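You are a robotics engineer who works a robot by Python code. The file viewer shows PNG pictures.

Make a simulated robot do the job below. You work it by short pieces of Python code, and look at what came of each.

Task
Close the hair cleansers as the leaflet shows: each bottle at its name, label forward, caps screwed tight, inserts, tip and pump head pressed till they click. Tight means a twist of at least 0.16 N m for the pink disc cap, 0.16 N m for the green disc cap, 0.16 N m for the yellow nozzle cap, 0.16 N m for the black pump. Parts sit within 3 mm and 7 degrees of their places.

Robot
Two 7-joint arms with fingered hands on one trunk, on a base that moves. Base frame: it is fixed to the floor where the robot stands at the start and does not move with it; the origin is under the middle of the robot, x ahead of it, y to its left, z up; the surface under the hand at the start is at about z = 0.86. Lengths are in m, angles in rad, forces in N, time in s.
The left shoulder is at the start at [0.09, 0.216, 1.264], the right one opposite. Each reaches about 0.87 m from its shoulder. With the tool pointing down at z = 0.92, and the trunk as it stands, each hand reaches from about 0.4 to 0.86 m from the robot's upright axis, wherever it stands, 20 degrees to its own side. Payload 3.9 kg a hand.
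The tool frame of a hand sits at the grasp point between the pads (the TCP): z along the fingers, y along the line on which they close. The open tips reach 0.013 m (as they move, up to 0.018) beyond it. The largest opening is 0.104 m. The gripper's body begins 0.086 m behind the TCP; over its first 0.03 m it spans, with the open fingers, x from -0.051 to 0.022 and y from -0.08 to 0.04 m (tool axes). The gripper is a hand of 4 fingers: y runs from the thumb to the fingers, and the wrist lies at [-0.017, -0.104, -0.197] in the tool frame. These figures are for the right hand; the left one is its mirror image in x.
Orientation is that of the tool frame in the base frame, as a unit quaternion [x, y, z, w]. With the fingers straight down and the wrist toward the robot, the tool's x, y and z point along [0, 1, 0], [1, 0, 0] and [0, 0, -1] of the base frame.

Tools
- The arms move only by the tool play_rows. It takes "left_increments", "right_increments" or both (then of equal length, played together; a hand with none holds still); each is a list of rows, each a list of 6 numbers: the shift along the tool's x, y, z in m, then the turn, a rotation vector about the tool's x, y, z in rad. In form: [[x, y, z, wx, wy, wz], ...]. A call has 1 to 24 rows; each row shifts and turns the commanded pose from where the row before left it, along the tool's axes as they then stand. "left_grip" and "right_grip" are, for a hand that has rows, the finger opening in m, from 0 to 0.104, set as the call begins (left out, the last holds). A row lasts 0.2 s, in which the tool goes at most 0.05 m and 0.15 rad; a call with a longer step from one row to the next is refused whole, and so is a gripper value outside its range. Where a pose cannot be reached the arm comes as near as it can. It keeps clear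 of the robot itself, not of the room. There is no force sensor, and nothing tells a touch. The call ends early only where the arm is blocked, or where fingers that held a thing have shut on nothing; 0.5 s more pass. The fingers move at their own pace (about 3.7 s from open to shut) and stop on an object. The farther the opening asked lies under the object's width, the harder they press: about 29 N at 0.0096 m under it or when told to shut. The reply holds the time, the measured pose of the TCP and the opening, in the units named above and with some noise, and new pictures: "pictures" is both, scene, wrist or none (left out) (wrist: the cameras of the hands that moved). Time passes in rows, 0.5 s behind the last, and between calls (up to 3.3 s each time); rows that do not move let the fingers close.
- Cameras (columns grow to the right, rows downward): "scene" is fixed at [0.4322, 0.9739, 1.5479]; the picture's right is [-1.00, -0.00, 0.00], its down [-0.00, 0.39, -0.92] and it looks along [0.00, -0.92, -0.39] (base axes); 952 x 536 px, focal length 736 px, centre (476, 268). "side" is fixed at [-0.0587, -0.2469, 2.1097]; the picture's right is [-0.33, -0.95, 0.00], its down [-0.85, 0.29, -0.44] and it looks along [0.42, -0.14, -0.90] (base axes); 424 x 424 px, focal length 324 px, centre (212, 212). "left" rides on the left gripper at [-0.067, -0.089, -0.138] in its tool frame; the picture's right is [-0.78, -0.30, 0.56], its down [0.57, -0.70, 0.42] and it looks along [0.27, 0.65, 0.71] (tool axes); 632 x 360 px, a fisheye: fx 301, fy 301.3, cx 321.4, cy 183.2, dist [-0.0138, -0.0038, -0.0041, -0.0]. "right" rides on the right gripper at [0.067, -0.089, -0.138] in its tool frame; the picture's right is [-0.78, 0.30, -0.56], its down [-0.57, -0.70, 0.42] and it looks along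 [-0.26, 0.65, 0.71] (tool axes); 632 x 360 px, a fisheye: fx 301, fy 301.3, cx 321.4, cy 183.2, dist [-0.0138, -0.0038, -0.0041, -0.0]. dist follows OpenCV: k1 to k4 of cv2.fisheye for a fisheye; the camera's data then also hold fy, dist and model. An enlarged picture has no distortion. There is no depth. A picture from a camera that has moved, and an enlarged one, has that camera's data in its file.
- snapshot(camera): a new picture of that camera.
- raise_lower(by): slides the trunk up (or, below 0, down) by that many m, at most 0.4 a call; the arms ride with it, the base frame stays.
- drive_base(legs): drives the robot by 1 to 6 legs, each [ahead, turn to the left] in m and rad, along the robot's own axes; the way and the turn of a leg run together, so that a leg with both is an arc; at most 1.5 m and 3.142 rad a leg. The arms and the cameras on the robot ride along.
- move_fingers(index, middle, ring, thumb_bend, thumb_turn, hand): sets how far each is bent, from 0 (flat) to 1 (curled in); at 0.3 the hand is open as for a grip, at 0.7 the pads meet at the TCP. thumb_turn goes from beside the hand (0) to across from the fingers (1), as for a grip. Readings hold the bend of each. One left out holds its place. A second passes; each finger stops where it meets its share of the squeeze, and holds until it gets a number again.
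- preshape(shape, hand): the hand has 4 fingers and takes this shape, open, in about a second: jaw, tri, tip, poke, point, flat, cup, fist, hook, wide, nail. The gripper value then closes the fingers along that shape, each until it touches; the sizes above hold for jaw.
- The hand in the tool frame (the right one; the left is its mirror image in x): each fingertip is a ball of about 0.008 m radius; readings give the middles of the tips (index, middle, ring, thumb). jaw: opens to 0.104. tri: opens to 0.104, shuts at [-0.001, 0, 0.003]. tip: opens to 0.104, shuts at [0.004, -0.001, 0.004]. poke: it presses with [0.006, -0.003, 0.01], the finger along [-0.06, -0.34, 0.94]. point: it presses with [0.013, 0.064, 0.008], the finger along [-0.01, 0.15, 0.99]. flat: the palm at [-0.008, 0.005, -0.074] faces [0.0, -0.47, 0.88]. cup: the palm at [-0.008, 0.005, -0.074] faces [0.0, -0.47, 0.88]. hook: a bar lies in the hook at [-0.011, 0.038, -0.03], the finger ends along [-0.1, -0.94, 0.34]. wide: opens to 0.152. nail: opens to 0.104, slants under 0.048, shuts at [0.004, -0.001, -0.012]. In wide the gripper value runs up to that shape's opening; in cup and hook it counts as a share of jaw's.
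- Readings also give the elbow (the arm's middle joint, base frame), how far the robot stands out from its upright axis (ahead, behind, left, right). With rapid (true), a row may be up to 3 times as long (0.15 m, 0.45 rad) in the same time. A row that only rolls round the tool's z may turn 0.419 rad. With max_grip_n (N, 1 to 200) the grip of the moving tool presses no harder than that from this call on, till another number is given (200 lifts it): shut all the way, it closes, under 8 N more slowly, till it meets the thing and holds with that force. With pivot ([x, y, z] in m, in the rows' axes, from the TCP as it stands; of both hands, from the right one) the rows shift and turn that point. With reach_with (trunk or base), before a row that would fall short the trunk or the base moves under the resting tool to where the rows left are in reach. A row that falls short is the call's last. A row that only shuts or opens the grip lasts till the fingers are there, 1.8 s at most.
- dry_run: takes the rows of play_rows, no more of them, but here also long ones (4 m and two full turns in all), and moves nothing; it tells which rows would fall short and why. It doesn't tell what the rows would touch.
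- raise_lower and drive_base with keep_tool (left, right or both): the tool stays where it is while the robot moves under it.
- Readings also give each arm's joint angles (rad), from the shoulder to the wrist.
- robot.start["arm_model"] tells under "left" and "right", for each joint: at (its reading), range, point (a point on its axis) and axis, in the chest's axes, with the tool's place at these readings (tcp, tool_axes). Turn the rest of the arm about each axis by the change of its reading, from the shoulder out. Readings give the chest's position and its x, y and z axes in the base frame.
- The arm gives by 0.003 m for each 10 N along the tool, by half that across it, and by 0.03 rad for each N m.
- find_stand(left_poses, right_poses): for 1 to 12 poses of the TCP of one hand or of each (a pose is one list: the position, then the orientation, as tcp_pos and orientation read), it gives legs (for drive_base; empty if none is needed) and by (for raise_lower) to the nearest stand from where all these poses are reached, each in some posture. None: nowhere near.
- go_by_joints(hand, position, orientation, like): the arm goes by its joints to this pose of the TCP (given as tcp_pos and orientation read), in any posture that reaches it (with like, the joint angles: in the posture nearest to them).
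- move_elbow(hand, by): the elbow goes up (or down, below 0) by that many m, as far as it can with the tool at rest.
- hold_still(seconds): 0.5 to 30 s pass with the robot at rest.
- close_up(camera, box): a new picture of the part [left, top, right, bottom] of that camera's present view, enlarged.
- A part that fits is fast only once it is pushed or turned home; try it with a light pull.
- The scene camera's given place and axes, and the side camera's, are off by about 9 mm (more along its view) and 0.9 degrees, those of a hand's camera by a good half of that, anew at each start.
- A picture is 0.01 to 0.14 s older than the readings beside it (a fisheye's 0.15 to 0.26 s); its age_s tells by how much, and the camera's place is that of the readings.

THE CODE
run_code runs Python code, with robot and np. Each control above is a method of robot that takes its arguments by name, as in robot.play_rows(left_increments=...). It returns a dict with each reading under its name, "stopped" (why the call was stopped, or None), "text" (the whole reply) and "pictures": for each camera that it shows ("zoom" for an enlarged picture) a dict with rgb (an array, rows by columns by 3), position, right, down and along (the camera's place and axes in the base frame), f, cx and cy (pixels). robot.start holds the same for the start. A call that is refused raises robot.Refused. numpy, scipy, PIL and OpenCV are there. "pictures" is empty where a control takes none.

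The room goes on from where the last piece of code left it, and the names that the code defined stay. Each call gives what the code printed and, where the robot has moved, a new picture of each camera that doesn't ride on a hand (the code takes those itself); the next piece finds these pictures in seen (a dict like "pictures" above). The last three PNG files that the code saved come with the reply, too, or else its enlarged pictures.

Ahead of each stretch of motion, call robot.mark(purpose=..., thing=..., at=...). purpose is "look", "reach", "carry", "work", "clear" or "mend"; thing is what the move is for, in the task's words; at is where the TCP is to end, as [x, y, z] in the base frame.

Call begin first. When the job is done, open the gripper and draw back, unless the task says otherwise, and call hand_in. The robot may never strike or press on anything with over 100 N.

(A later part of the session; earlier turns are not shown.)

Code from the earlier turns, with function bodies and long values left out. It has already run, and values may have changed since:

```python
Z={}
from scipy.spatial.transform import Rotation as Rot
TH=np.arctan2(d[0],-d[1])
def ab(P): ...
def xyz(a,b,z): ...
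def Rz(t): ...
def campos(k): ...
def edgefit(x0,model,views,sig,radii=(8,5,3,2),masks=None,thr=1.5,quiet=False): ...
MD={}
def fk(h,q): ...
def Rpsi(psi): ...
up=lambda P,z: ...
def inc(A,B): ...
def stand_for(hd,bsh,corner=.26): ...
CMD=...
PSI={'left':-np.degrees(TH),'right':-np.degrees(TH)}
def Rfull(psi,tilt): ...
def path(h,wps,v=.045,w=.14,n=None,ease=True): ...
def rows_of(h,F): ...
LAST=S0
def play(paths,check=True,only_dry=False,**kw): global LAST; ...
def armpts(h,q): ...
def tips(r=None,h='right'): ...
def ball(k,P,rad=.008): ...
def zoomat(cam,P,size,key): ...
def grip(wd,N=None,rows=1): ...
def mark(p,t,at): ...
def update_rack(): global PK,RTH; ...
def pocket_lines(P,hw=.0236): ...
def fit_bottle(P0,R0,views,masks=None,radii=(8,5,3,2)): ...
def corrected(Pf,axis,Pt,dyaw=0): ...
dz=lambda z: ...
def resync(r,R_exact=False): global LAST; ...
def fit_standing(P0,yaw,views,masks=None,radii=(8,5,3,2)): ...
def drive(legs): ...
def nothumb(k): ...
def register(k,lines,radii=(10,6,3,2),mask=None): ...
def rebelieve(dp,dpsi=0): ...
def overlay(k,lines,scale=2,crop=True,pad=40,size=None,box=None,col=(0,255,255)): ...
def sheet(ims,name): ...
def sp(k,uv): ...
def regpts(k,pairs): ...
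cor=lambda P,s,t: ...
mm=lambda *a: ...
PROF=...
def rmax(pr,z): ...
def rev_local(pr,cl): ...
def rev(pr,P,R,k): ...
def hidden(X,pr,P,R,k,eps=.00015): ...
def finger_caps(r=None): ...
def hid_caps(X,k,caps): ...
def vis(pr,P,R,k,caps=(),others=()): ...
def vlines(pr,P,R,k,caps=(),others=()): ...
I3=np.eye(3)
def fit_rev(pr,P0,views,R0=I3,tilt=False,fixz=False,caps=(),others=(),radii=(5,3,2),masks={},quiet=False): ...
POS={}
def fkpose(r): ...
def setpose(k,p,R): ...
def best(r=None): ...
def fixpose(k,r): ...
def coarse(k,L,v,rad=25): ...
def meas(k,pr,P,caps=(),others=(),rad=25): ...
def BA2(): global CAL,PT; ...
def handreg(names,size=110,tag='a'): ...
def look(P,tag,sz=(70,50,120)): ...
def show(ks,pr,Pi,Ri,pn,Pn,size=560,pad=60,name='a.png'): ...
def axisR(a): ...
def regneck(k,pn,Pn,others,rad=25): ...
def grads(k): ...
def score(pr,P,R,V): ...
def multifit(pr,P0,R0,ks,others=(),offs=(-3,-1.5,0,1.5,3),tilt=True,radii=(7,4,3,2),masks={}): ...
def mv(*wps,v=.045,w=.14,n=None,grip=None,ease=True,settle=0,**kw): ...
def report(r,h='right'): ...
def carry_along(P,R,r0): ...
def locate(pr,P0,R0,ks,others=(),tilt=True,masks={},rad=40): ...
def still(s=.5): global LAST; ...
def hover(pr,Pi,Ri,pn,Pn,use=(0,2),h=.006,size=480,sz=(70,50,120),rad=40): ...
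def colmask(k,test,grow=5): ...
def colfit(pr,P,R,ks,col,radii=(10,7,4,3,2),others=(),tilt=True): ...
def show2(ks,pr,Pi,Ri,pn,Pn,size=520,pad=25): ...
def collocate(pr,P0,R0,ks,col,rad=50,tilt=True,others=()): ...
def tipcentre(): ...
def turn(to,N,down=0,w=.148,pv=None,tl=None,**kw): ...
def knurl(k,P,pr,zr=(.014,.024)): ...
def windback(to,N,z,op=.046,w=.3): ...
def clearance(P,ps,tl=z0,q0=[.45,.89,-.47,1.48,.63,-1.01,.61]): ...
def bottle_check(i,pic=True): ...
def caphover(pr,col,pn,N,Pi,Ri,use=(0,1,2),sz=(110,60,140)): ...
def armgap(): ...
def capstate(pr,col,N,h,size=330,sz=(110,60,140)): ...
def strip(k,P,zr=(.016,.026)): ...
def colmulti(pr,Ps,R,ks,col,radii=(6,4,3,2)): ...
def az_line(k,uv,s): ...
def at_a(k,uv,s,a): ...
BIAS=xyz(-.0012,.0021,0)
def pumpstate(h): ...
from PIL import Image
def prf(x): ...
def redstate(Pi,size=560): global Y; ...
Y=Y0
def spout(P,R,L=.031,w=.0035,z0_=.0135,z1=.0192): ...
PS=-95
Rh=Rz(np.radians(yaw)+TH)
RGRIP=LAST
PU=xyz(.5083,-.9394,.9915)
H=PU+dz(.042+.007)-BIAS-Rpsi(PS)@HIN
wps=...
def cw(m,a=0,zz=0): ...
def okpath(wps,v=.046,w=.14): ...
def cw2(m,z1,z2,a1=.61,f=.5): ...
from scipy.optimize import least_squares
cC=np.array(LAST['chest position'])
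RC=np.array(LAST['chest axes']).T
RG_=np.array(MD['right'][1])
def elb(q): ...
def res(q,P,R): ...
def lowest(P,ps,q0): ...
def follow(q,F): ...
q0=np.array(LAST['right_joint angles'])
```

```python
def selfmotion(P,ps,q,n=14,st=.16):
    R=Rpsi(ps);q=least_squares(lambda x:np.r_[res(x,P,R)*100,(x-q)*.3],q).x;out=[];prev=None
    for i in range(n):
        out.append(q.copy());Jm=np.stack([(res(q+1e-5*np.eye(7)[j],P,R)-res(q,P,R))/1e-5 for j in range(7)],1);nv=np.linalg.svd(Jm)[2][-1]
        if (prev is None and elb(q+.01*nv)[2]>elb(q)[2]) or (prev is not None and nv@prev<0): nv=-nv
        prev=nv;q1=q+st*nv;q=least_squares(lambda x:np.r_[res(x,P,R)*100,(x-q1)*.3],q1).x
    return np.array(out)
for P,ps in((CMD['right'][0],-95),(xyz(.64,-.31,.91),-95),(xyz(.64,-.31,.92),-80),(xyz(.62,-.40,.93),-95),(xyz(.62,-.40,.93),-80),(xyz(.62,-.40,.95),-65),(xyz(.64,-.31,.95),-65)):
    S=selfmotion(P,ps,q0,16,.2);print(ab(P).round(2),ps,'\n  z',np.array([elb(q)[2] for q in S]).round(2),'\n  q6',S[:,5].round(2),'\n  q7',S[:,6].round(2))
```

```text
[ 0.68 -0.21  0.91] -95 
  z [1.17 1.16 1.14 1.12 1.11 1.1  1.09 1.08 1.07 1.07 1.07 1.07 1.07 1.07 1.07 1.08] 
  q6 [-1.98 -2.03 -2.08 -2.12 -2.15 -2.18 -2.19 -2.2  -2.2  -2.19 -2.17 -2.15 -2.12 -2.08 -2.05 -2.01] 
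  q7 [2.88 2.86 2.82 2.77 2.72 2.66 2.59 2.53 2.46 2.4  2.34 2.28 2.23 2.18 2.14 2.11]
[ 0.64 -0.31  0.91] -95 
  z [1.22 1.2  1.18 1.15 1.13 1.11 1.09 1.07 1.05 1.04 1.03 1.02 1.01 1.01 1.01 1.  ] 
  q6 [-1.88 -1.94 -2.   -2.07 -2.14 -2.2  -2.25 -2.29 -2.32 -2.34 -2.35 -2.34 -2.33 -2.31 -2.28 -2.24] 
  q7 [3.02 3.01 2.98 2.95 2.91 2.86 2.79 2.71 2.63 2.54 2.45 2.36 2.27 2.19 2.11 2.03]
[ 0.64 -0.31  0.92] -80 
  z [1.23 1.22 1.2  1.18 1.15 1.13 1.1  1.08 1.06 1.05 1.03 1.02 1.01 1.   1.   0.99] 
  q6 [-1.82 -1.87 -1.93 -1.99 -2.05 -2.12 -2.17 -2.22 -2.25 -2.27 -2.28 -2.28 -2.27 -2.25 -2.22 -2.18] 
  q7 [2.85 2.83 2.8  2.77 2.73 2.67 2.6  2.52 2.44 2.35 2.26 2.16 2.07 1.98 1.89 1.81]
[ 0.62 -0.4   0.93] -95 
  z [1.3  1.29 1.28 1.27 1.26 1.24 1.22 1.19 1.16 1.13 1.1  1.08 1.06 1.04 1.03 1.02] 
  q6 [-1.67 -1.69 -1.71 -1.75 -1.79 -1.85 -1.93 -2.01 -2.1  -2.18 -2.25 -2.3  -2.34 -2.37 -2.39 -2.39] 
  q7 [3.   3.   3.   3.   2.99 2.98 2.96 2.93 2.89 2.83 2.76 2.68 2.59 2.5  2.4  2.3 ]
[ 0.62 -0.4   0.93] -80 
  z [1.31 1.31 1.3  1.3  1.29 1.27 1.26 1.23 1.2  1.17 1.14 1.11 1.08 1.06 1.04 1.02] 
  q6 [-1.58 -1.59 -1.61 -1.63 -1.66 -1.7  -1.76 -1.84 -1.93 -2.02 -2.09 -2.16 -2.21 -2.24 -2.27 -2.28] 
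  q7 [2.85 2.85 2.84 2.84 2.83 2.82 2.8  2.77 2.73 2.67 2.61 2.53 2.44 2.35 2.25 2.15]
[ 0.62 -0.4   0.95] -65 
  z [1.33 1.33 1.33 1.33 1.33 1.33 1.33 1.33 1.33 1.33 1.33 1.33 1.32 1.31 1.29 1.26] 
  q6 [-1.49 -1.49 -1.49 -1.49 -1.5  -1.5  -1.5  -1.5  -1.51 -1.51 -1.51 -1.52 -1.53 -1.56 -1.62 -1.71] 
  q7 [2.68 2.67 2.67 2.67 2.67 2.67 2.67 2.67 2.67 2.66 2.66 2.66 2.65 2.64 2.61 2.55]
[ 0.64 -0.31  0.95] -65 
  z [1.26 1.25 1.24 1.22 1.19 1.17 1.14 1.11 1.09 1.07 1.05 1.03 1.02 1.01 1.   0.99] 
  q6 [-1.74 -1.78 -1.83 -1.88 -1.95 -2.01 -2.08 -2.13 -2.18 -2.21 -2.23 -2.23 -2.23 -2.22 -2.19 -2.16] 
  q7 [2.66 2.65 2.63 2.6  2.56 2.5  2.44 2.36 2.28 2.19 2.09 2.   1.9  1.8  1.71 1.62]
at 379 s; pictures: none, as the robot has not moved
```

```python
import time
def lower(P,ps,q):
    S=selfmotion(P,ps,q,30,.1);ok=(S>RG_[:,0]+.005).all(1)&(S<RG_[:,1]-.005).all(1);ok[0]=True;z=np.array([elb(x)[2] for x in S])
    i=0
    while i+1<len(S) and ok[i+1] and z[i+1]<z[i]: i+=1
    return S[i]
t0=time.time()
for M in (xyz(.645,-.31,.94),xyz(.64,-.37,.96),xyz(.65,-.42,.98)):
  for m in(-95,-80,-65,-50):
    d=m-PS
    w1=[(xyz(.664,-.228,.917),PS+d*.15),(M,m)] if ab(M)[1]>-.33 else [(xyz(.664,-.228,.917),PS+d*.12),(xyz(.645,-.30,.94),PS+d*.5),(M,m)]
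    F1=path('right',w1,.046,.14);q=follow(q0,F1)[-1][0];ql=lower(M,m,q)
    sv=(CMD['right'],PSI['right']);CMD['right']=(M,Rpsi(m));PSI['right']=m
    w2=[(xyz(.61,-.54,1.035),m),(xyz(.56,-.7,1.085),m),(xyz(.52,-.87,1.092),PS+d*.35),(H+xyz(.001,.008,.016),PS+d*.06),(H,PS)]
    F2=path('right',w2,.046,.14);CMD['right'],PSI['right']=sv
    o=follow(ql,F2);Q=np.array([x for x,e in o])
    print(ab(M).round(2),m,'q2',q[1].round(2),'elb',elb(q)[2].round(2),'->',elb(ql)[2].round(2),ql[1].round(2),'| short',round(max(e for x,e in o),3),'maxq2',Q[:,1].max().round(2),'maxstep',abs(np.diff(Q,axis=0)).max().round(2),'end',ab(elb(Q[-1])).round(2))
print(time.time()-t0)
```

```text
[ 0.64 -0.31  0.94] -95 q2 1.42 elb 1.21 -> 1.21 1.42 | short 0.054 maxq2 2.56 maxstep 0.62 end [ 0.39 -0.55  1.42]
[ 0.64 -0.31  0.94] -80 q2 1.51 elb 1.24 -> 1.19 1.37 | short 0.071 maxq2 2.56 maxstep 0.96 end [ 0.39 -0.55  1.42]
[ 0.64 -0.31  0.94] -65 q2 1.59 elb 1.25 -> 1.16 1.29 | short 0.0 maxq2 1.4 maxstep 0.27 end [ 0.18 -0.73  1.18]
[ 0.64 -0.31  0.94] -50 q2 1.68 elb 1.27 -> 1.1 1.08 | short 0.0 maxq2 1.11 maxstep 0.18 end [ 0.19 -0.72  1.15]
[ 0.64 -0.37  0.96] -95 q2 1.66 elb 1.26 -> 1.23 1.55 | short 0.054 maxq2 2.56 maxstep 0.65 end [ 0.39 -0.55  1.42]
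[ 0.64 -0.37  0.96] -80 q2 1.76 elb 1.29 -> 1.2 1.46 | short 0.0 maxq2 1.51 maxstep 0.33 end [ 0.18 -0.74  1.18]
[ 0.64 -0.37  0.96] -65 q2 1.84 elb 1.31 -> 1.17 1.35 | short 0.0 maxq2 1.35 maxstep 0.24 end [ 0.18 -0.73  1.18]
[ 0.64 -0.37  0.96] -50 q2 1.94 elb 1.33 -> 1.33 1.94 | short 0.101 maxq2 2.56 maxstep 1.36 end [ 0.39 -0.55  1.42]
[ 0.65 -0.42  0.98] -95 q2 1.85 elb 1.31 -> 1.23 1.56 | short 0.029 maxq2 1.56 maxstep 0.36 end [ 0.18 -0.74  1.18]
[ 0.65 -0.42  0.98] -80 q2 1.94 elb 1.33 -> 1.21 1.47 | short 0.0 maxq2 1.45 maxstep 0.27 end [ 0.18 -0.74  1.18]
[ 0.65 -0.42  0.98] -65 q2 2.03 elb 1.35 -> 1.32 2.06 | short 0.087 maxq2 2.56 maxstep 1.35 end [ 0.39 -0.55  1.42]
[ 0.65 -0.42  0.98] -50 q2 2.12 elb 1.38 -> 1.3 2.19 | short 0.101 maxq2 2.56 maxstep 1.31 end [ 0.39 -0.55  1.42]
8.580901384353638
at 379 s; pictures: none, as the robot has not moved
```

```python
M=xyz(.645,-.31,.94);m=-53;d=m-PS
mv((xyz(.664,-.228,.917),PS+d*.15),(M,m),v=.046)
LAST=robot.move_elbow(hand='right',by=-.17);report(LAST);print(LAST['text'][:200])
w2=[(xyz(.608,-.53,1.03),m),(xyz(.56,-.7,1.088),m-6),(xyz(.52,-.87,1.092),PS+d*.28),(H+xyz(.001,.008,.016),PS+d*.05),(H,PS)]
print(okpath(w2))
Pc,Rc=carry_along(POS['head'],Rh,RGRIP)
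zoomat('scene',Pc+dz(.015),80,'sc_a');zoomat('side',Pc+dz(.015),40,'si_a');zoomat('right',Pc+dz(.015),150,'r_a')
sheet([overlay(k,vlines(PROF['head'],Pc,I3,k)+spout(Pc,Rc),size=480,pad=60) for k in('r_a','sc_a','si_a')],'a.png')
```

```text
t=381.0 stop=None ab=[ 0.645  -0.3099  0.9397] psi=-52.8 err=[-0.   0.1 -0.3] rot=[-0.5 -1.3 -4.1] grip=0.0167 elbow=[ 0.46 -0.55  1.27] q=[ 0.56  1.66 -0.99  2.01  1.08 -1.63  2.51]
t=382.7 stop=None ab=[ 0.6449 -0.3101  0.9401] psi=-53.0 err=[-0.1 -0.1  0.1] rot=[ 0.2 -1.7  0.5] grip=0.0167 elbow=[ 0.42 -0.55  1.11] q=[ 0.05  1.1  -0.19  1.92  0.57 -2.01  2.17]
time_s: 382.7
left_tcp_pos: [-0.4648, 0.3178, 1.0794]
left_orientation: [-0.306, 0.952, -0.001, 0.0]
left_grip_width: 0.1037
left_shape: jaw
left_bend: [0.3, 0.3, 0.3, 0.3, 0.98]
left_fingertips: [[-0
(16, 'every row is in reach')
at 383 s; pictures: scene, side, a.png
```

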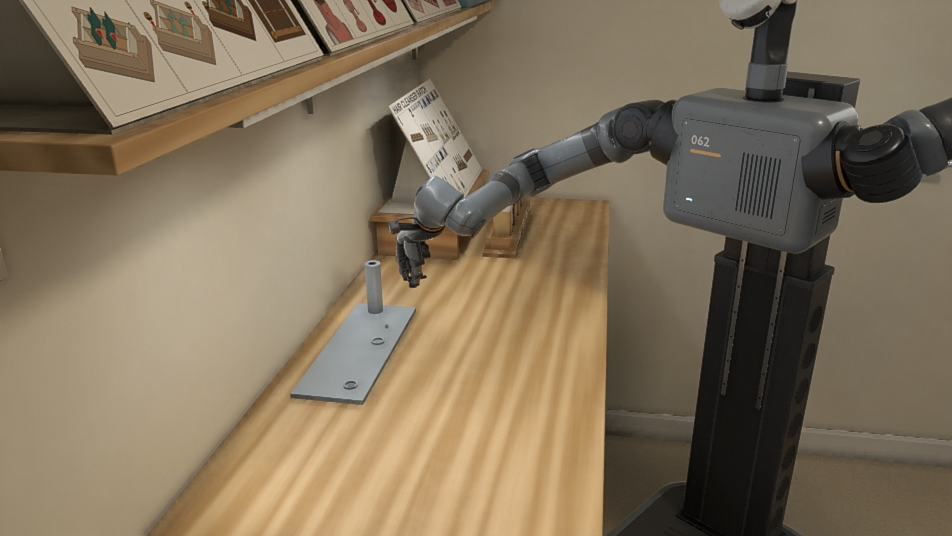

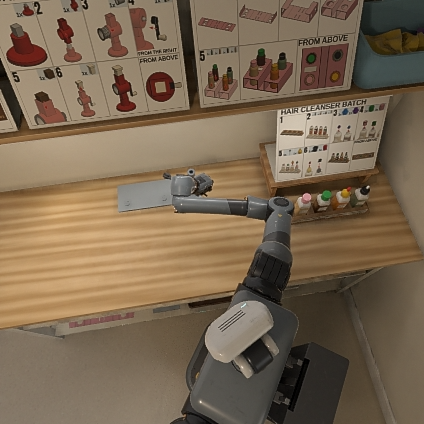

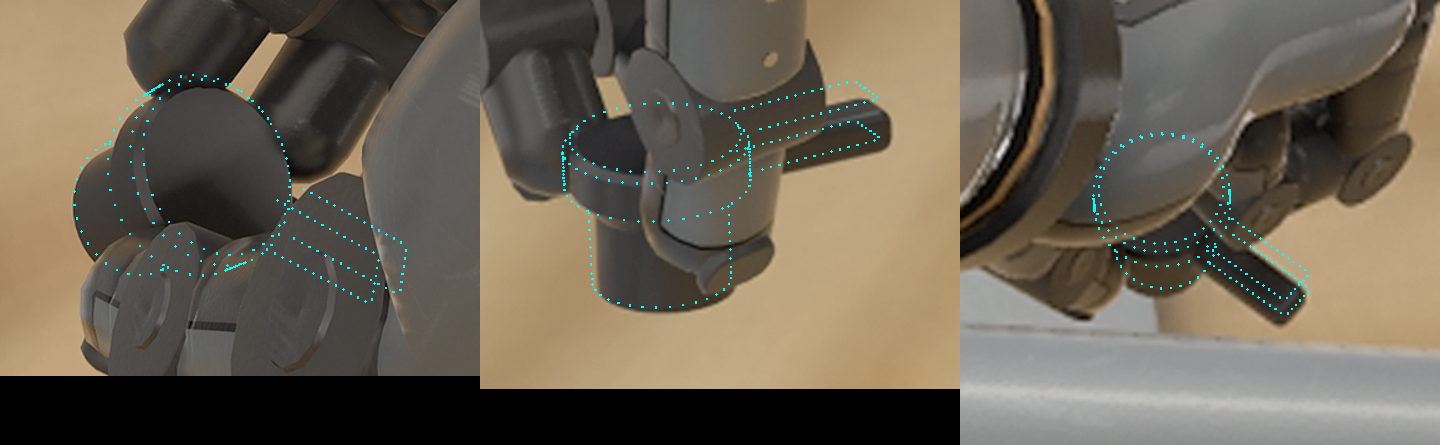

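```python
Pm,Rm=multifit(PROF['head'],Pc,I3,['sc_a','r_a'],offs=(-1,0,1),radii=(10,7,4,3,2));print(ab(Pm-Pc)*1000,np.degrees(ab(Rm[:,2]))[:2])
mv(*w2,v=.046)
still()
print(LAST['right_fingertips'],tipcentre())
Pc,Rc=carry_along(POS['head'],Rh,RGRIP);Pc=Pc+BIAS
ks=look(PU+dz(.05),'n',(80,50,160));Z['r_n']['position']=Z['r_n']['position']+BIAS
sheet([overlay(k,vlines(PROF['head'],Pc,I3,k)+spout(Pc,Rc)+vlines(PROF['pump'],PU,I3,k),size=520,pad=40) for k in ks],'a.png')
```

```text
scores [465, 464, 464]
[-0.7518  0.3525 -0.6616] [-0.4552 -1.4217]
t=386.4 stop=None ab=[ 0.5119 -0.939   1.0611] psi=-94.8 err=[ 1.   1.5 -0.2] rot=[ 1.1  2.3 -3.2] grip=0.016 elbow=[ 0.2  -0.72  1.13] q=[-0.94  0.65  1.33  1.62  0.46 -1.78  1.35]
t=386.9 stop=None ab=[ 0.5115 -0.9401  1.0607] psi=-94.8 err=[ 0.7  0.4 -0.6] rot=[-1.7  2.2 -2.7] grip=0.016 elbow=[ 0.2  -0.72  1.13] q=[-0.94  0.65  1.33  1.62  0.45 -1.78  1.35]
[[0.0082, 0.0148, 0.0038], [-0.0107, 0.0154, 0.0027], [-0.0301, -0.0048, -0.0636], [-0.0011, -0.0182, 0.0035]] [-0.0017 -0.0002]
at 387 s; pictures: scene, side, a.png
```

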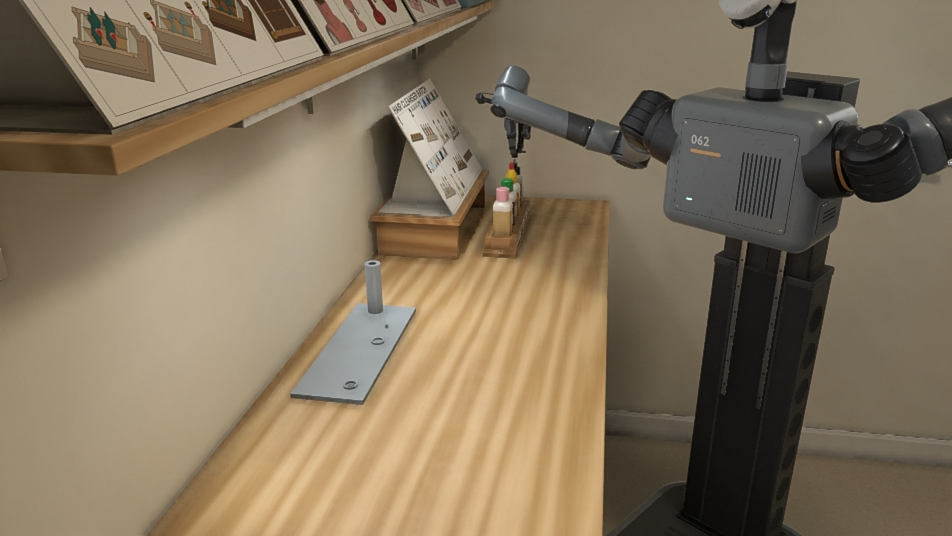

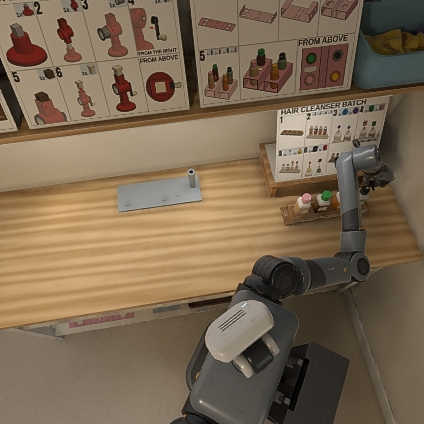

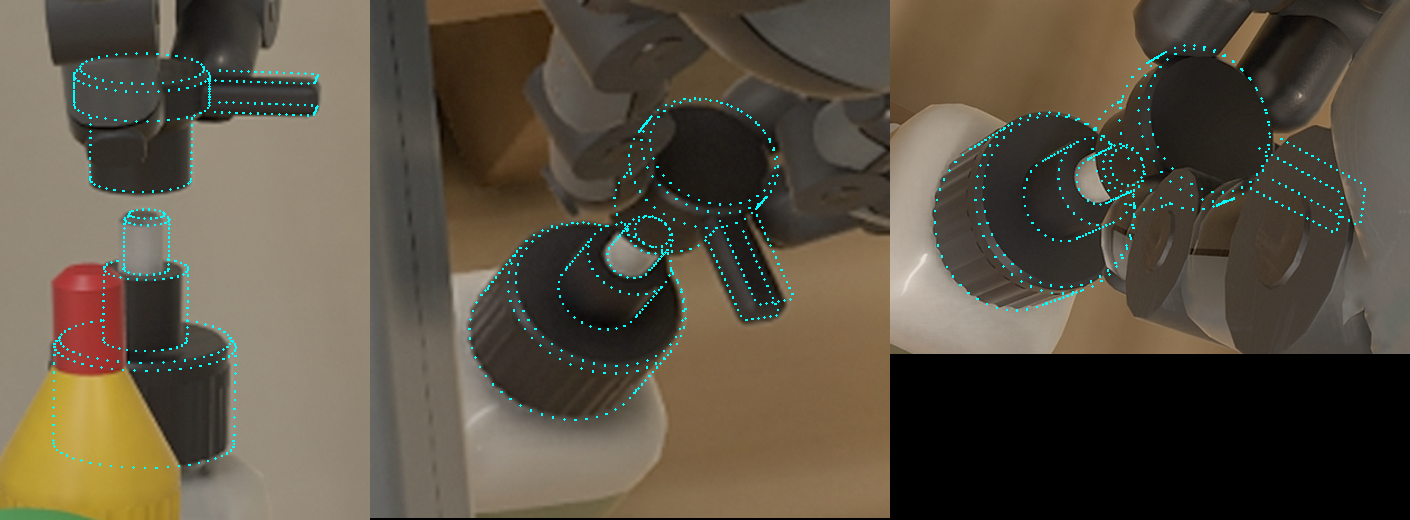

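```python
YO=[(PROF['yel'],Y,I3),(PROF['red'],Y+dz(.037),I3)]
def spout_sil(P,R,k,w=.0035,hh=.0027,rr=.0012,zc=.0162,L=.031):
    d=R.T@(campos(k)-P)-[.022,0,zc];n=np.array([-d[2],d[1]]);n/=np.linalg.norm(n);s=np.linspace(.016,L-.002,14);out=[]
    for sg in(1,-1):
        c=np.sign(n*sg)*[w-rr,hh-rr]+rr*n*sg;out.append(np.c_[s,s*0+c[0],s*0+zc+c[1]])
    return [l@R.T+P for l in out]
def headstate(P0,y0=179,size=520,fingers=True):
    global PU
    ks=look(PU+dz(.042),'n',(80,50,160));Z['r_n']['position']=Z['r_n']['position']+BIAS
    caps=[(a+BIAS,b+BIAS,c) for a,b,c in finger_caps()]
    P1,_=fit_rev(PROF['pump'],PU,ks[:2],radii=(6,4,3,2),caps=caps,others=YO+[(PROF['head'],P0,I3)],quiet=True);print('pump moved',ab(P1-PU)*1000)
    Ph,_=fit_rev(PROF['pump'],P1,['r_n'],fixz=True,radii=(10,6,4,3,2),caps=caps,others=[(PROF['head'],P0,I3)],quiet=True);print('cam shift',ab(P1-Ph)*1000)
    Z['r_n']['position']=Z['r_n']['position']+P1-Ph
    def pose(x): return np.array(x[:3]),Rot.from_rotvec([x[3],x[4],0]).as_matrix()
    def mod(x,k):
        P,R=pose(x);return rev(PROF['head'],P,R,k)+(spout_sil(P,R@Rz(x[5]+TH),k) if k!='r_n' else [])
    V={k:np.r_[vis(PROF['head'],P0,I3,k,caps,YO),np.ones(28 if k!='r_n' else 0,bool)] for k in ks}
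    for use,ts in(([0,1],.001),([0,1],.1),([0,1,2],.001),([0,1,2],.1)):
        kk=[ks[i] for i in use]
        x=edgefit([*P0,0,0,np.radians(y0)],mod,kk,[.004]*3+[ts,ts,.2],radii=(7,5,3,2),masks={k:(lambda uv,v=V[k]:v) for k in kk},quiet=True,thr=1.)
        P,R=pose(x);print(use,ts,'from seat',ab(P-P1-dz(.032))*1000,'tilt',np.degrees(ab(R[:,2]))[:2],'yaw',np.degrees(x[5]).round(1))
    sheet([overlay(k,[np.concatenate(mod(x,k))[V[k]]]+vlines(PROF['pump'],P1,I3,k,caps,YO+[(PROF['head'],P,R)]),size=size,pad=40) for k in ks],'a.png')
    return P,R,np.degrees(x[5]),P1
Pd,Rd,yd,P1=headstate(Pc)
```

```text
pump moved [ 1.0795 -0.11   -0.1712]
cam shift [0.6345 0.1345 0.    ]
[0, 1] 0.001 from seat [ 0.1787  1.8552 16.4525] tilt [0.0226 0.0126] yaw 181.2
[0, 1] 0.1 from seat [ 0.1765  1.4562 16.4171] tilt [0.2355 0.872 ] yaw 180.6
[0, 1, 2] 0.001 from seat [-0.0459  1.4024 16.427 ] tilt [0.0652 0.0072] yaw 180.1
[0, 1, 2] 0.1 from seat [-0.103   1.3581 16.3751] tilt [ 0.2447 -0.0947] yaw 179.9
at 387 s; pictures: a.png
```

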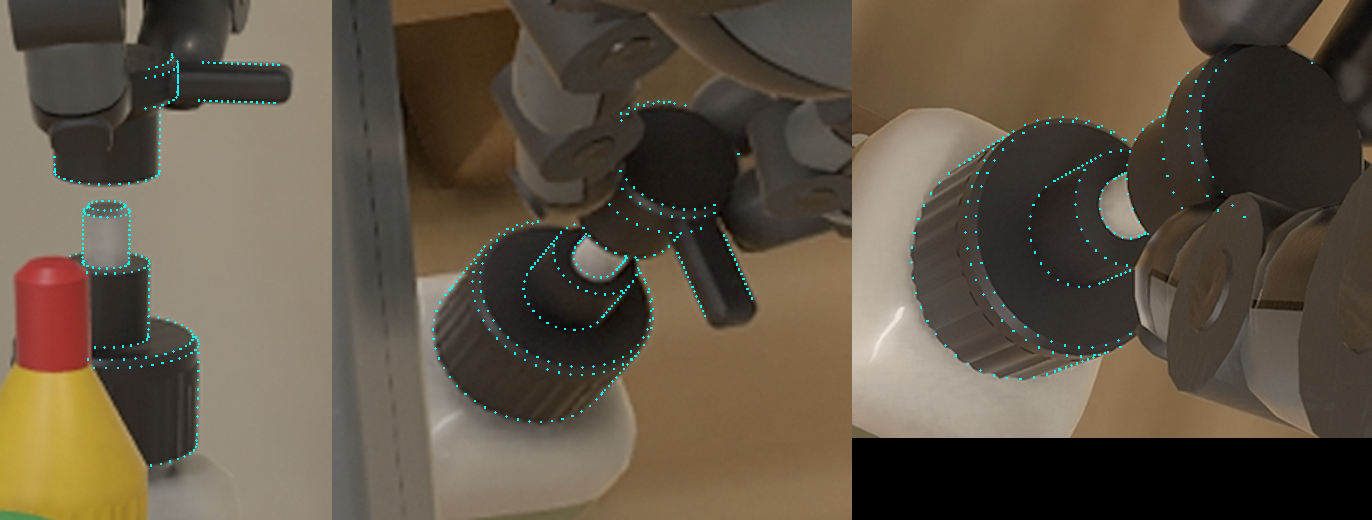

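```python
PU=P1;r0=LAST
mv((CMD['right'][0]+xyz(0,-.0014,-.005),PS-.7),n=2,settle=1)
still()
Pd,Rd,yd,P1=headstate(carry_along(Pd,I3,r0)[0])
```

```text
t=387.5 stop=None ab=[ 0.5114 -0.9426  1.0561] psi=-95.4 err=[ 0.6 -0.7 -0.2] rot=[-1.9  1.7 -4.8] grip=0.016 elbow=[ 0.2  -0.72  1.13] q=[-0.93  0.64  1.32  1.61  0.44 -1.77  1.36]
t=388.0 stop=None ab=[ 0.5117 -0.9422  1.0563] psi=-95.3 err=[ 0.9 -0.3  0. ] rot=[-2.3  1.1 -6.6] grip=0.016 elbow=[ 0.2  -0.72  1.13] q=[-0.93  0.64  1.32  1.61  0.44 -1.77  1.36]
pump moved [ 0.0781 -0.0115  0.2055]
cam shift [0.6128 0.5691 0.    ]
[0, 1] 0.001 from seat [ 0.0312  0.5613 11.9548] tilt [-0.0056  0.0043] yaw 181.0
[0, 1] 0.1 from seat [ 0.0494  0.5038 11.9782] tilt [-0.0595  0.1895] yaw 181.0
[0, 1, 2] 0.001 from seat [-0.0907 -0.3751 11.7597] tilt [0.3701 0.0506] yaw 178.8
[0, 1, 2] 0.1 from seat [-0.1509 -0.3204 11.7156] tilt [ 0.5076 -0.2846] yaw 178.7
at 388 s; pictures: scene, side, a.png
```

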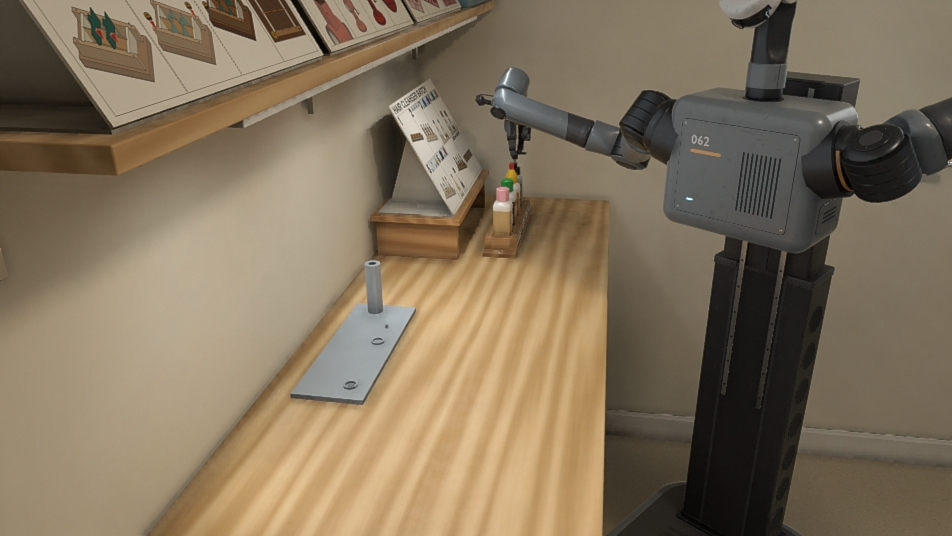

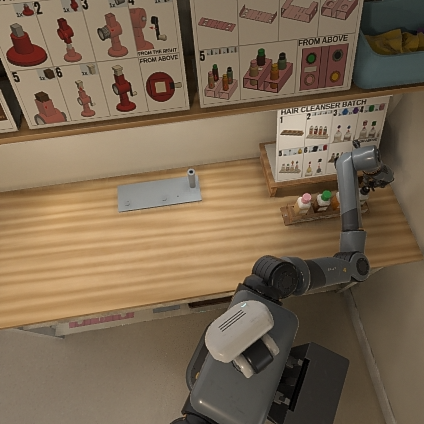

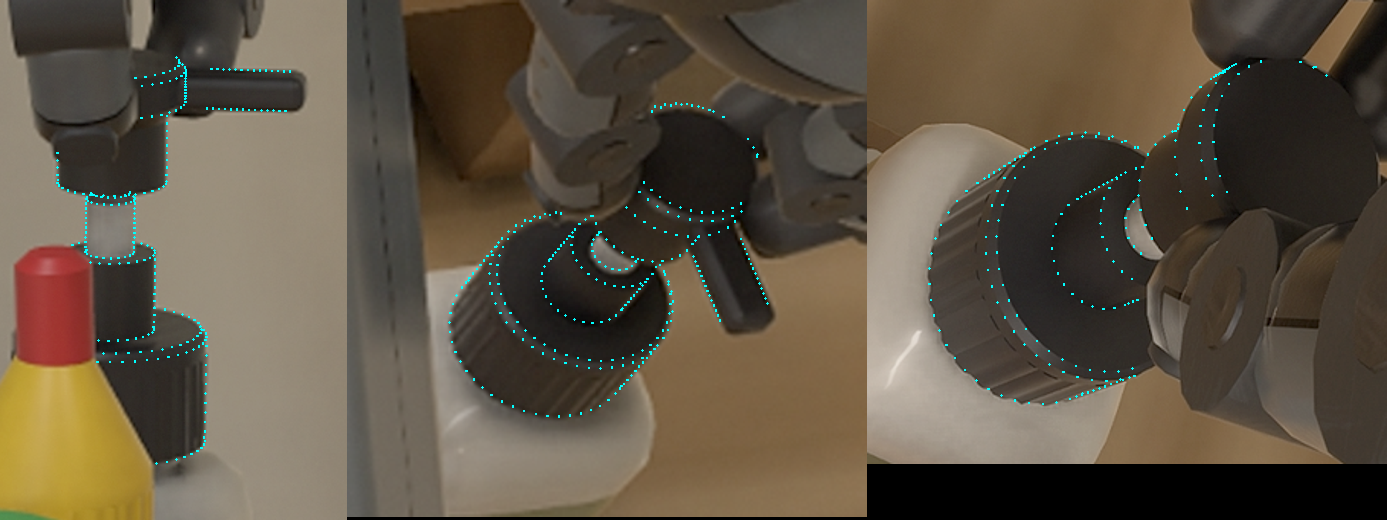

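```python
r0=LAST
mv((CMD['right'][0]+xyz(0,0,-.010),PS-.7),n=4,ease=False,settle=1)
still()
print(LAST['right_fingertips'])
Pd,Rd,yd,P1=headstate(carry_along(Pd,I3,r0)[0]+dz(.0007))
zoomat('scene',PU+dz(.04),30,'sc_x');Image.fromarray(Z['sc_x']['rgb']).save('b.png')
```

```text
t=389.1 stop=None ab=[ 0.5115 -0.9415  1.0493] psi=-95.3 err=[0.6 0.4 3. ] rot=[-5.1  3.7 -7.8] grip=0.0162 elbow=[ 0.2  -0.72  1.13] q=[-0.92  0.63  1.31  1.61  0.44 -1.76  1.36]
t=389.6 stop=None ab=[ 0.5112 -0.9423  1.0489] psi=-95.3 err=[ 0.4 -0.4  2.6] rot=[-3.9  3.5 -6.8] grip=0.0162 elbow=[ 0.2  -0.72  1.13] q=[-0.92  0.63  1.31  1.61  0.44 -1.76  1.36]
[[0.0083, 0.0165, 0.0038], [-0.0107, 0.0154, 0.0027], [-0.0301, -0.0048, -0.0636], [0.0001, -0.0179, 0.0026]]
pump moved [ 0.231  -0.1928  0.1305]
cam shift [0.8592 0.7789 0.    ]
[0, 1] 0.001 from seat [-0.15    0.8544  5.8749] tilt [-0.0128  0.0067] yaw 178.7
[0, 1] 0.1 from seat [-0.1021  0.6995  5.924 ] tilt [-0.1958  0.5598] yaw 178.8
[0, 1, 2] 0.001 from seat [-0.0016 -0.0743  5.5841] tilt [0.4765 0.0885] yaw 176.7
[0, 1, 2] 0.1 from seat [-0.0127 -0.1383  5.5902] tilt [0.5001 0.3068] yaw 176.7
at 390 s; pictures: scene, side, a.png, b.png
```

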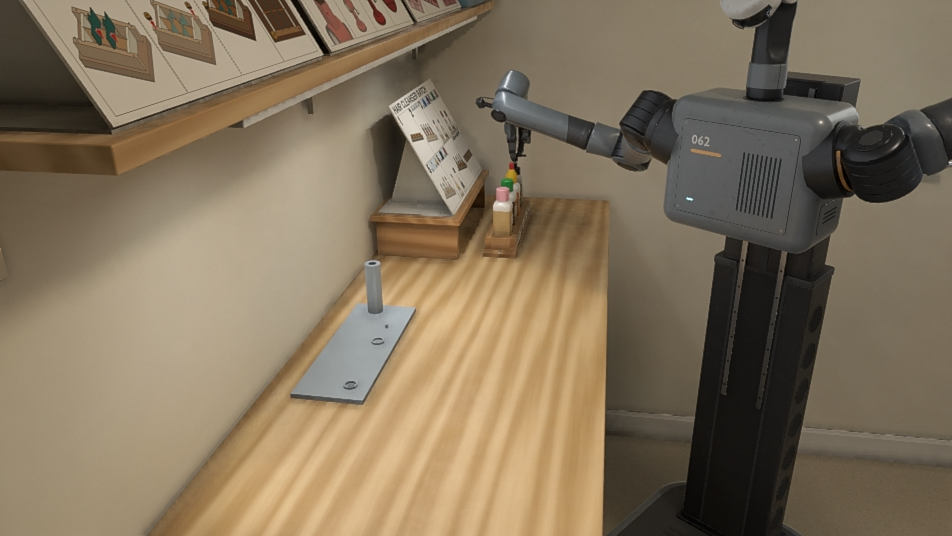

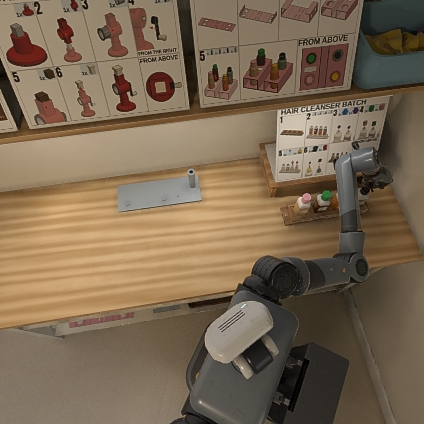

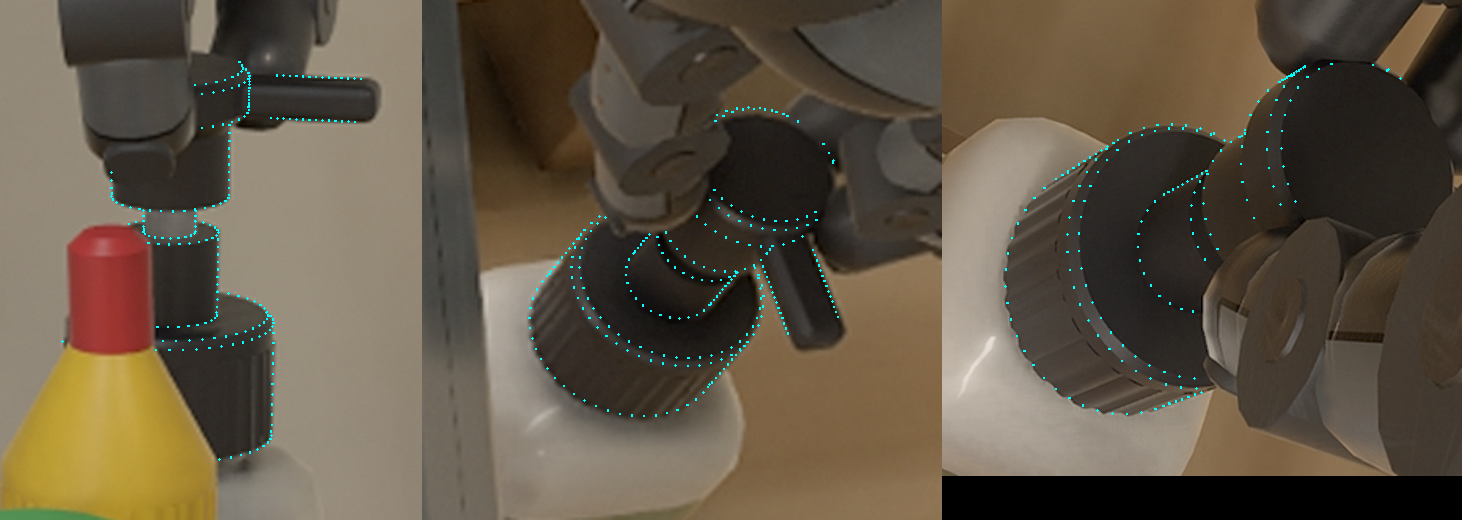

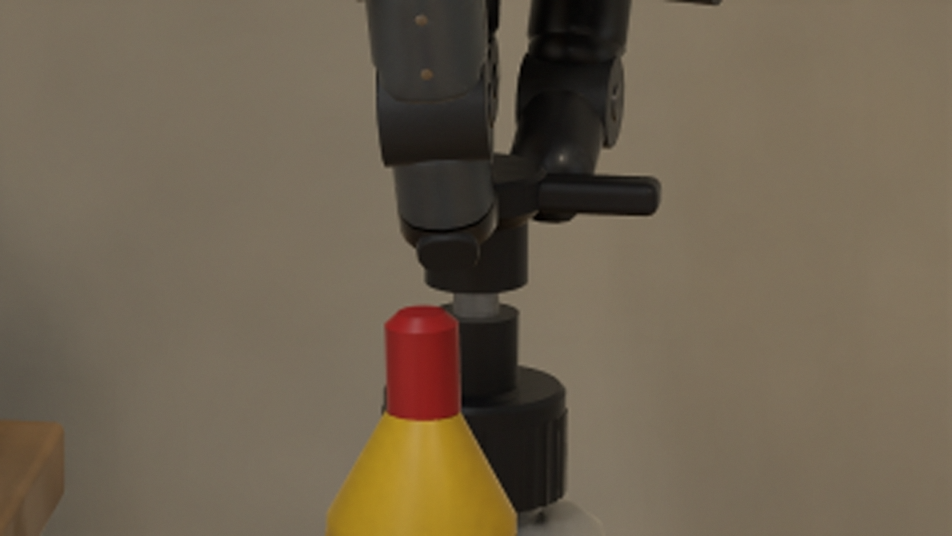

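```python
r0=LAST
p=CMD['right'][0];H4=p+xyz(0,0,-.0045)
mark('work','pump head',p-dz(.009))
play({'right':np.array([np.r_[p+(H4-p)*s,PS-.7+s*1.,0,0,0] for s in(0,0,.33,.67,1,1)])},right_grip=0.,max_grip_n=17)
print(LAST['right_fingertips'])
Pd,Rd,yd,P1=headstate(carry_along(Pd,I3,r0)[0]+dz(.0005))
zoomat('scene',PU+dz(.04),30,'sc_x');Image.fromarray(Z['sc_x']['rgb']).save('b.png')
```

```text
t=390.9 stop=None ab=[ 0.5113 -0.9421  1.0469] psi=-94.8 err=[ 0.5 -0.2  5.2] rot=[-1.5  6.4  1.2] grip=0.0161 elbow=[ 0.2  -0.71  1.13] q=[-0.92  0.63  1.31  1.61  0.44 -1.75  1.36]
[[0.0082, 0.0151, 0.0041], [-0.0107, 0.0154, 0.0027], [-0.0301, -0.0048, -0.0636], [0.0, -0.0172, 0.0036]]
pump moved [ 0.2526 -0.2231  0.1177]
cam shift [-0.9376 -3.5251  0.    ]
[0, 1] 0.001 from seat [-0.2397  0.9793  4.8722] tilt [-0.0203 -0.0046] yaw 180.3
[0, 1] 0.1 from seat [-0.2491  1.0076  4.8998] tilt [-0.1638 -0.0692] yaw 180.4
[0, 1, 2] 0.001 from seat [-0.1961  0.9465  4.864 ] tilt [-0.0015 -0.0078] yaw 180.2
[0, 1, 2] 0.1 from seat [-0.1893  1.0561  4.7234] tilt [ 0.4609 -0.7152] yaw 180.0
at 391 s; pictures: scene, side, a.png, b.png
```

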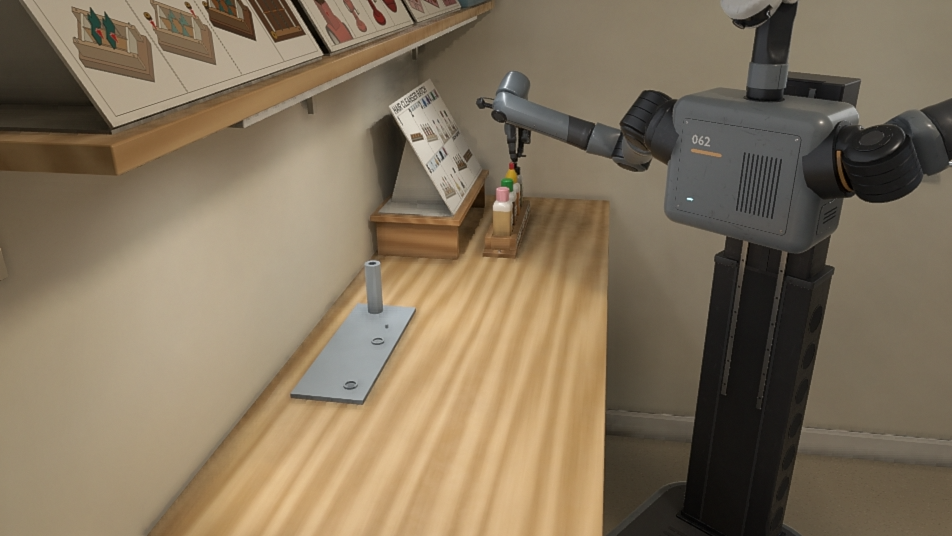

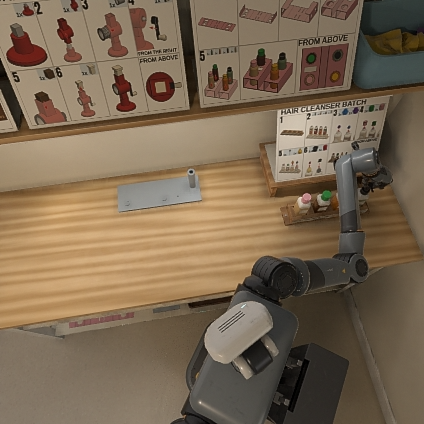

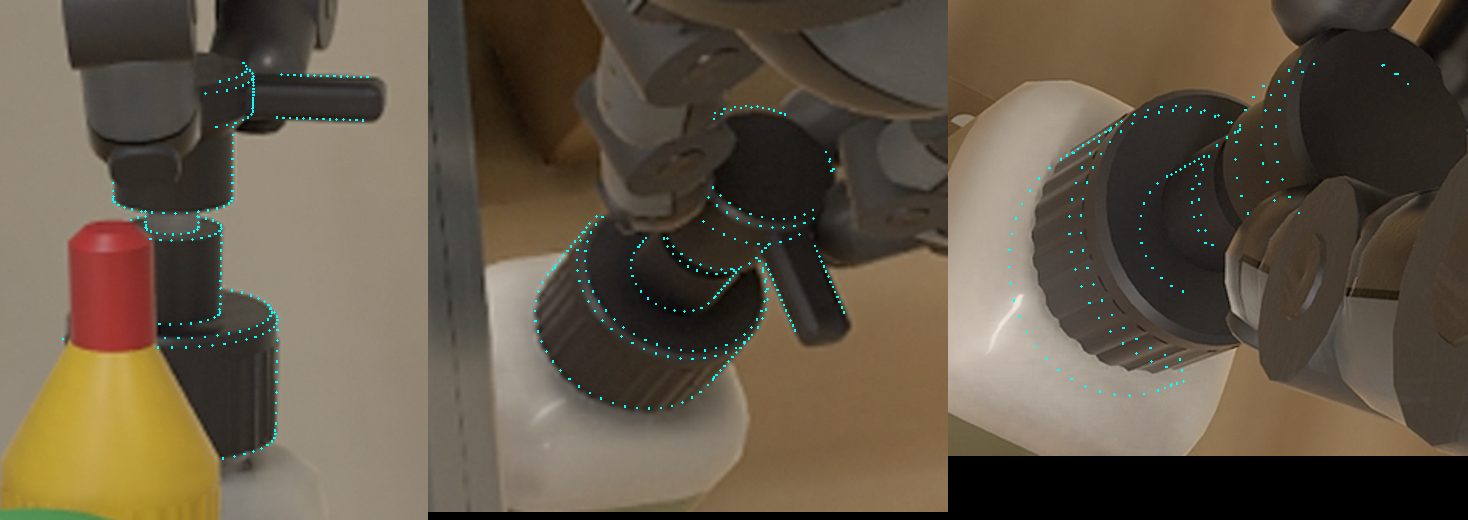

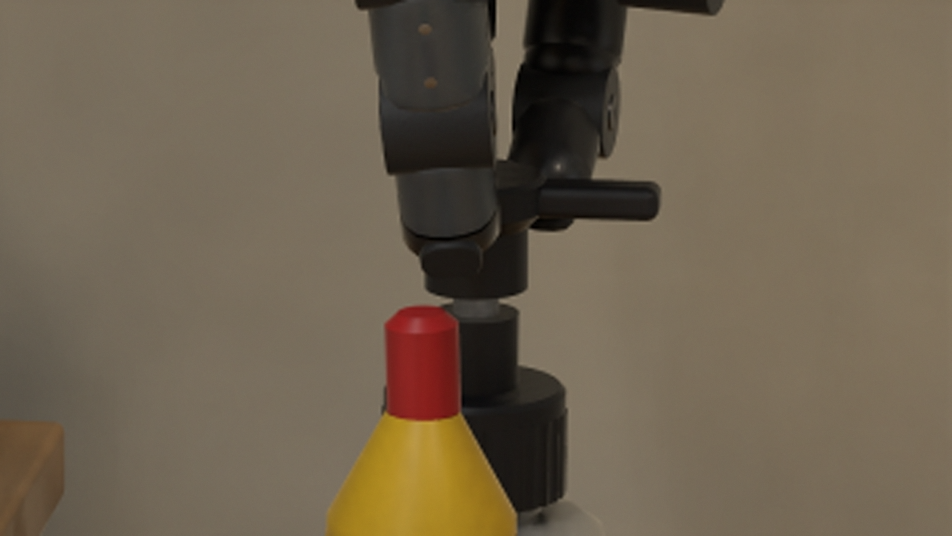

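```python
r0=LAST
p=CMD['right'][0];H5=p+xyz(0,0,-.005)
play({'right':np.array([np.r_[p+(H5-p)*s,PSI['right'],0,0,0] for s in(.33,.67,1,1)])})
print(LAST['right_fingertips'])
Pd,Rd,yd,P1=headstate(carry_along(Pd,I3,r0)[0])
zoomat('scene',PU+dz(.04),30,'sc_x');Image.fromarray(Z['sc_x']['rgb']).save('b.png')
```

```text
t=391.8 stop=None ab=[ 0.5112 -0.9426  1.0421] psi=-94.8 err=[ 0.4 -0.7  5.3] rot=[-1.3  5.8  1. ] grip=0.0161 elbow=[ 0.2  -0.72  1.12] q=[-0.92  0.62  1.3   1.61  0.43 -1.74  1.36]
[[0.0082, 0.0151, 0.0041], [-0.0107, 0.0154, 0.0027], [-0.0301, -0.0048, -0.0636], [0.0, -0.0172, 0.0036]]
pump moved [ 0.3947 -0.5766  0.1108]
cam shift [ 0.4344 -0.1642  0.    ]
[0, 1] 0.001 from seat [-1.7867  1.3252  0.8889] tilt [ 0.0146 -0.0055] yaw 179.0
[0, 1] 0.1 from seat [-2.204   1.1564  0.8922] tilt [1.3043 0.6919] yaw 178.3
[0, 1, 2] 0.001 from seat [-0.7405 -0.9929 -0.5708] tilt [-0.2976 -0.045 ] yaw 175.9
[0, 1, 2] 0.1 from seat [-0.7333 -0.9771 -0.5868] tilt [-0.3535 -0.088 ] yaw 176.0
at 392 s; pictures: scene, side, a.png, b.png
```

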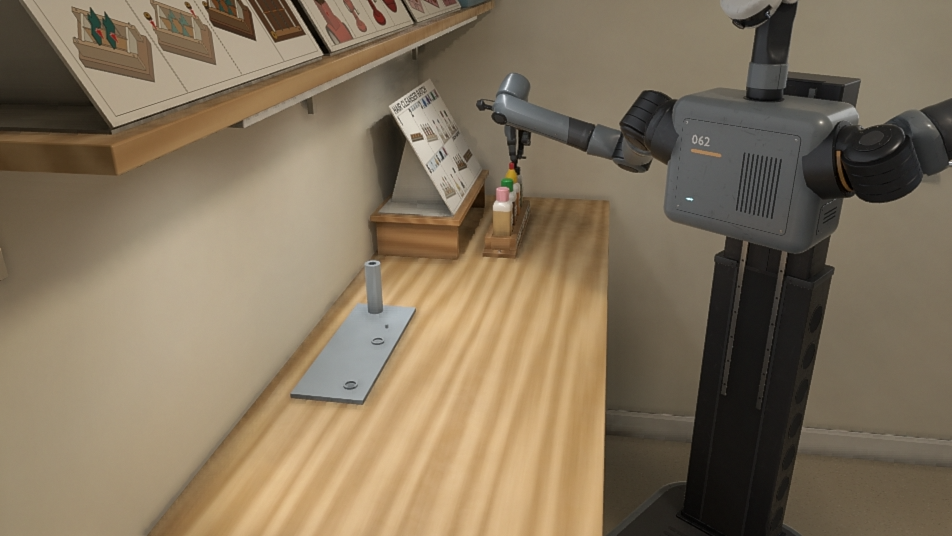

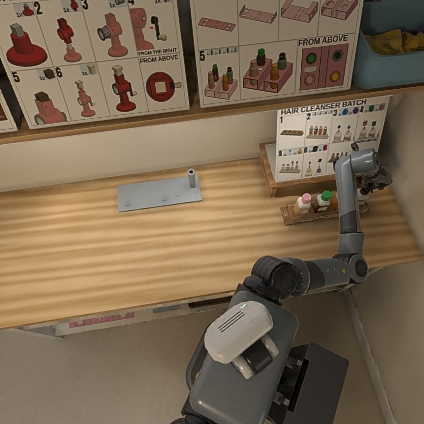

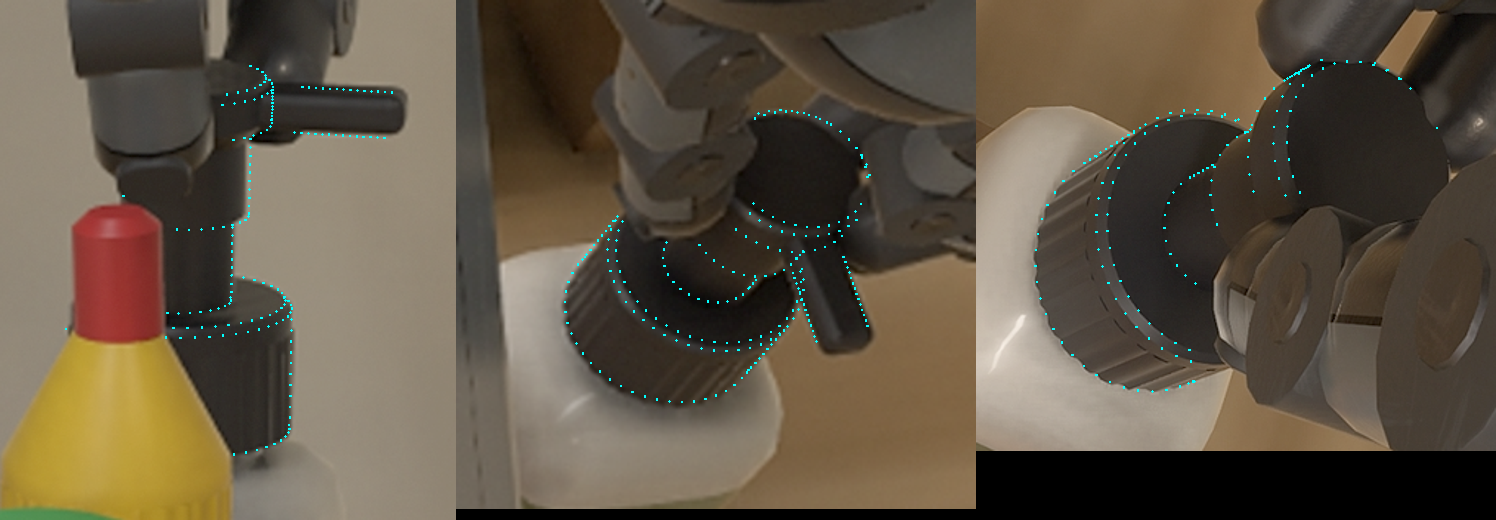

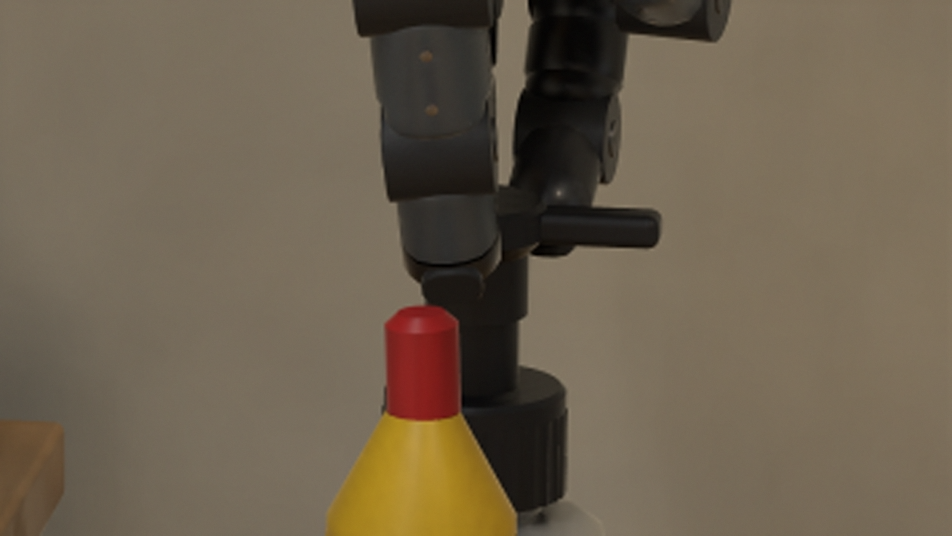

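```python
p=CMD['right'][0];ps=PSI['right']
mark('work','pump head',up(p,1.0475))
play({'right':np.array([np.r_[up(p,z),ps,0,0,0] for z in(p[2]-.0015,p[2]-.0015,1.040,1.044,1.046,1.0475,1.0475)])})
print(LAST['right_fingertips'])
zoomat('scene',PU+dz(.04),30,'sc_y');Image.fromarray((255*(np.hstack([Z['sc_x']['rgb'][:,250:720],Z['sc_y']['rgb'][:,250:720]])/255.)**.7).astype(np.uint8)).save('b.png')
```

```text
t=393.3 stop=None ab=[ 0.5113 -0.9425  1.0455] psi=-94.9 err=[ 0.4 -0.6 -2. ] rot=[5.3 0.3 3.6] grip=0.0156 elbow=[ 0.2  -0.71  1.13] q=[-0.92  0.63  1.31  1.6   0.44 -1.75  1.35]
[[0.0082, 0.0151, 0.0041], [-0.0107, 0.0154, 0.0027], [-0.0301, -0.0048, -0.0636], [0.0, -0.0172, 0.0036]]
at 393 s; pictures: scene, side, b.png
```

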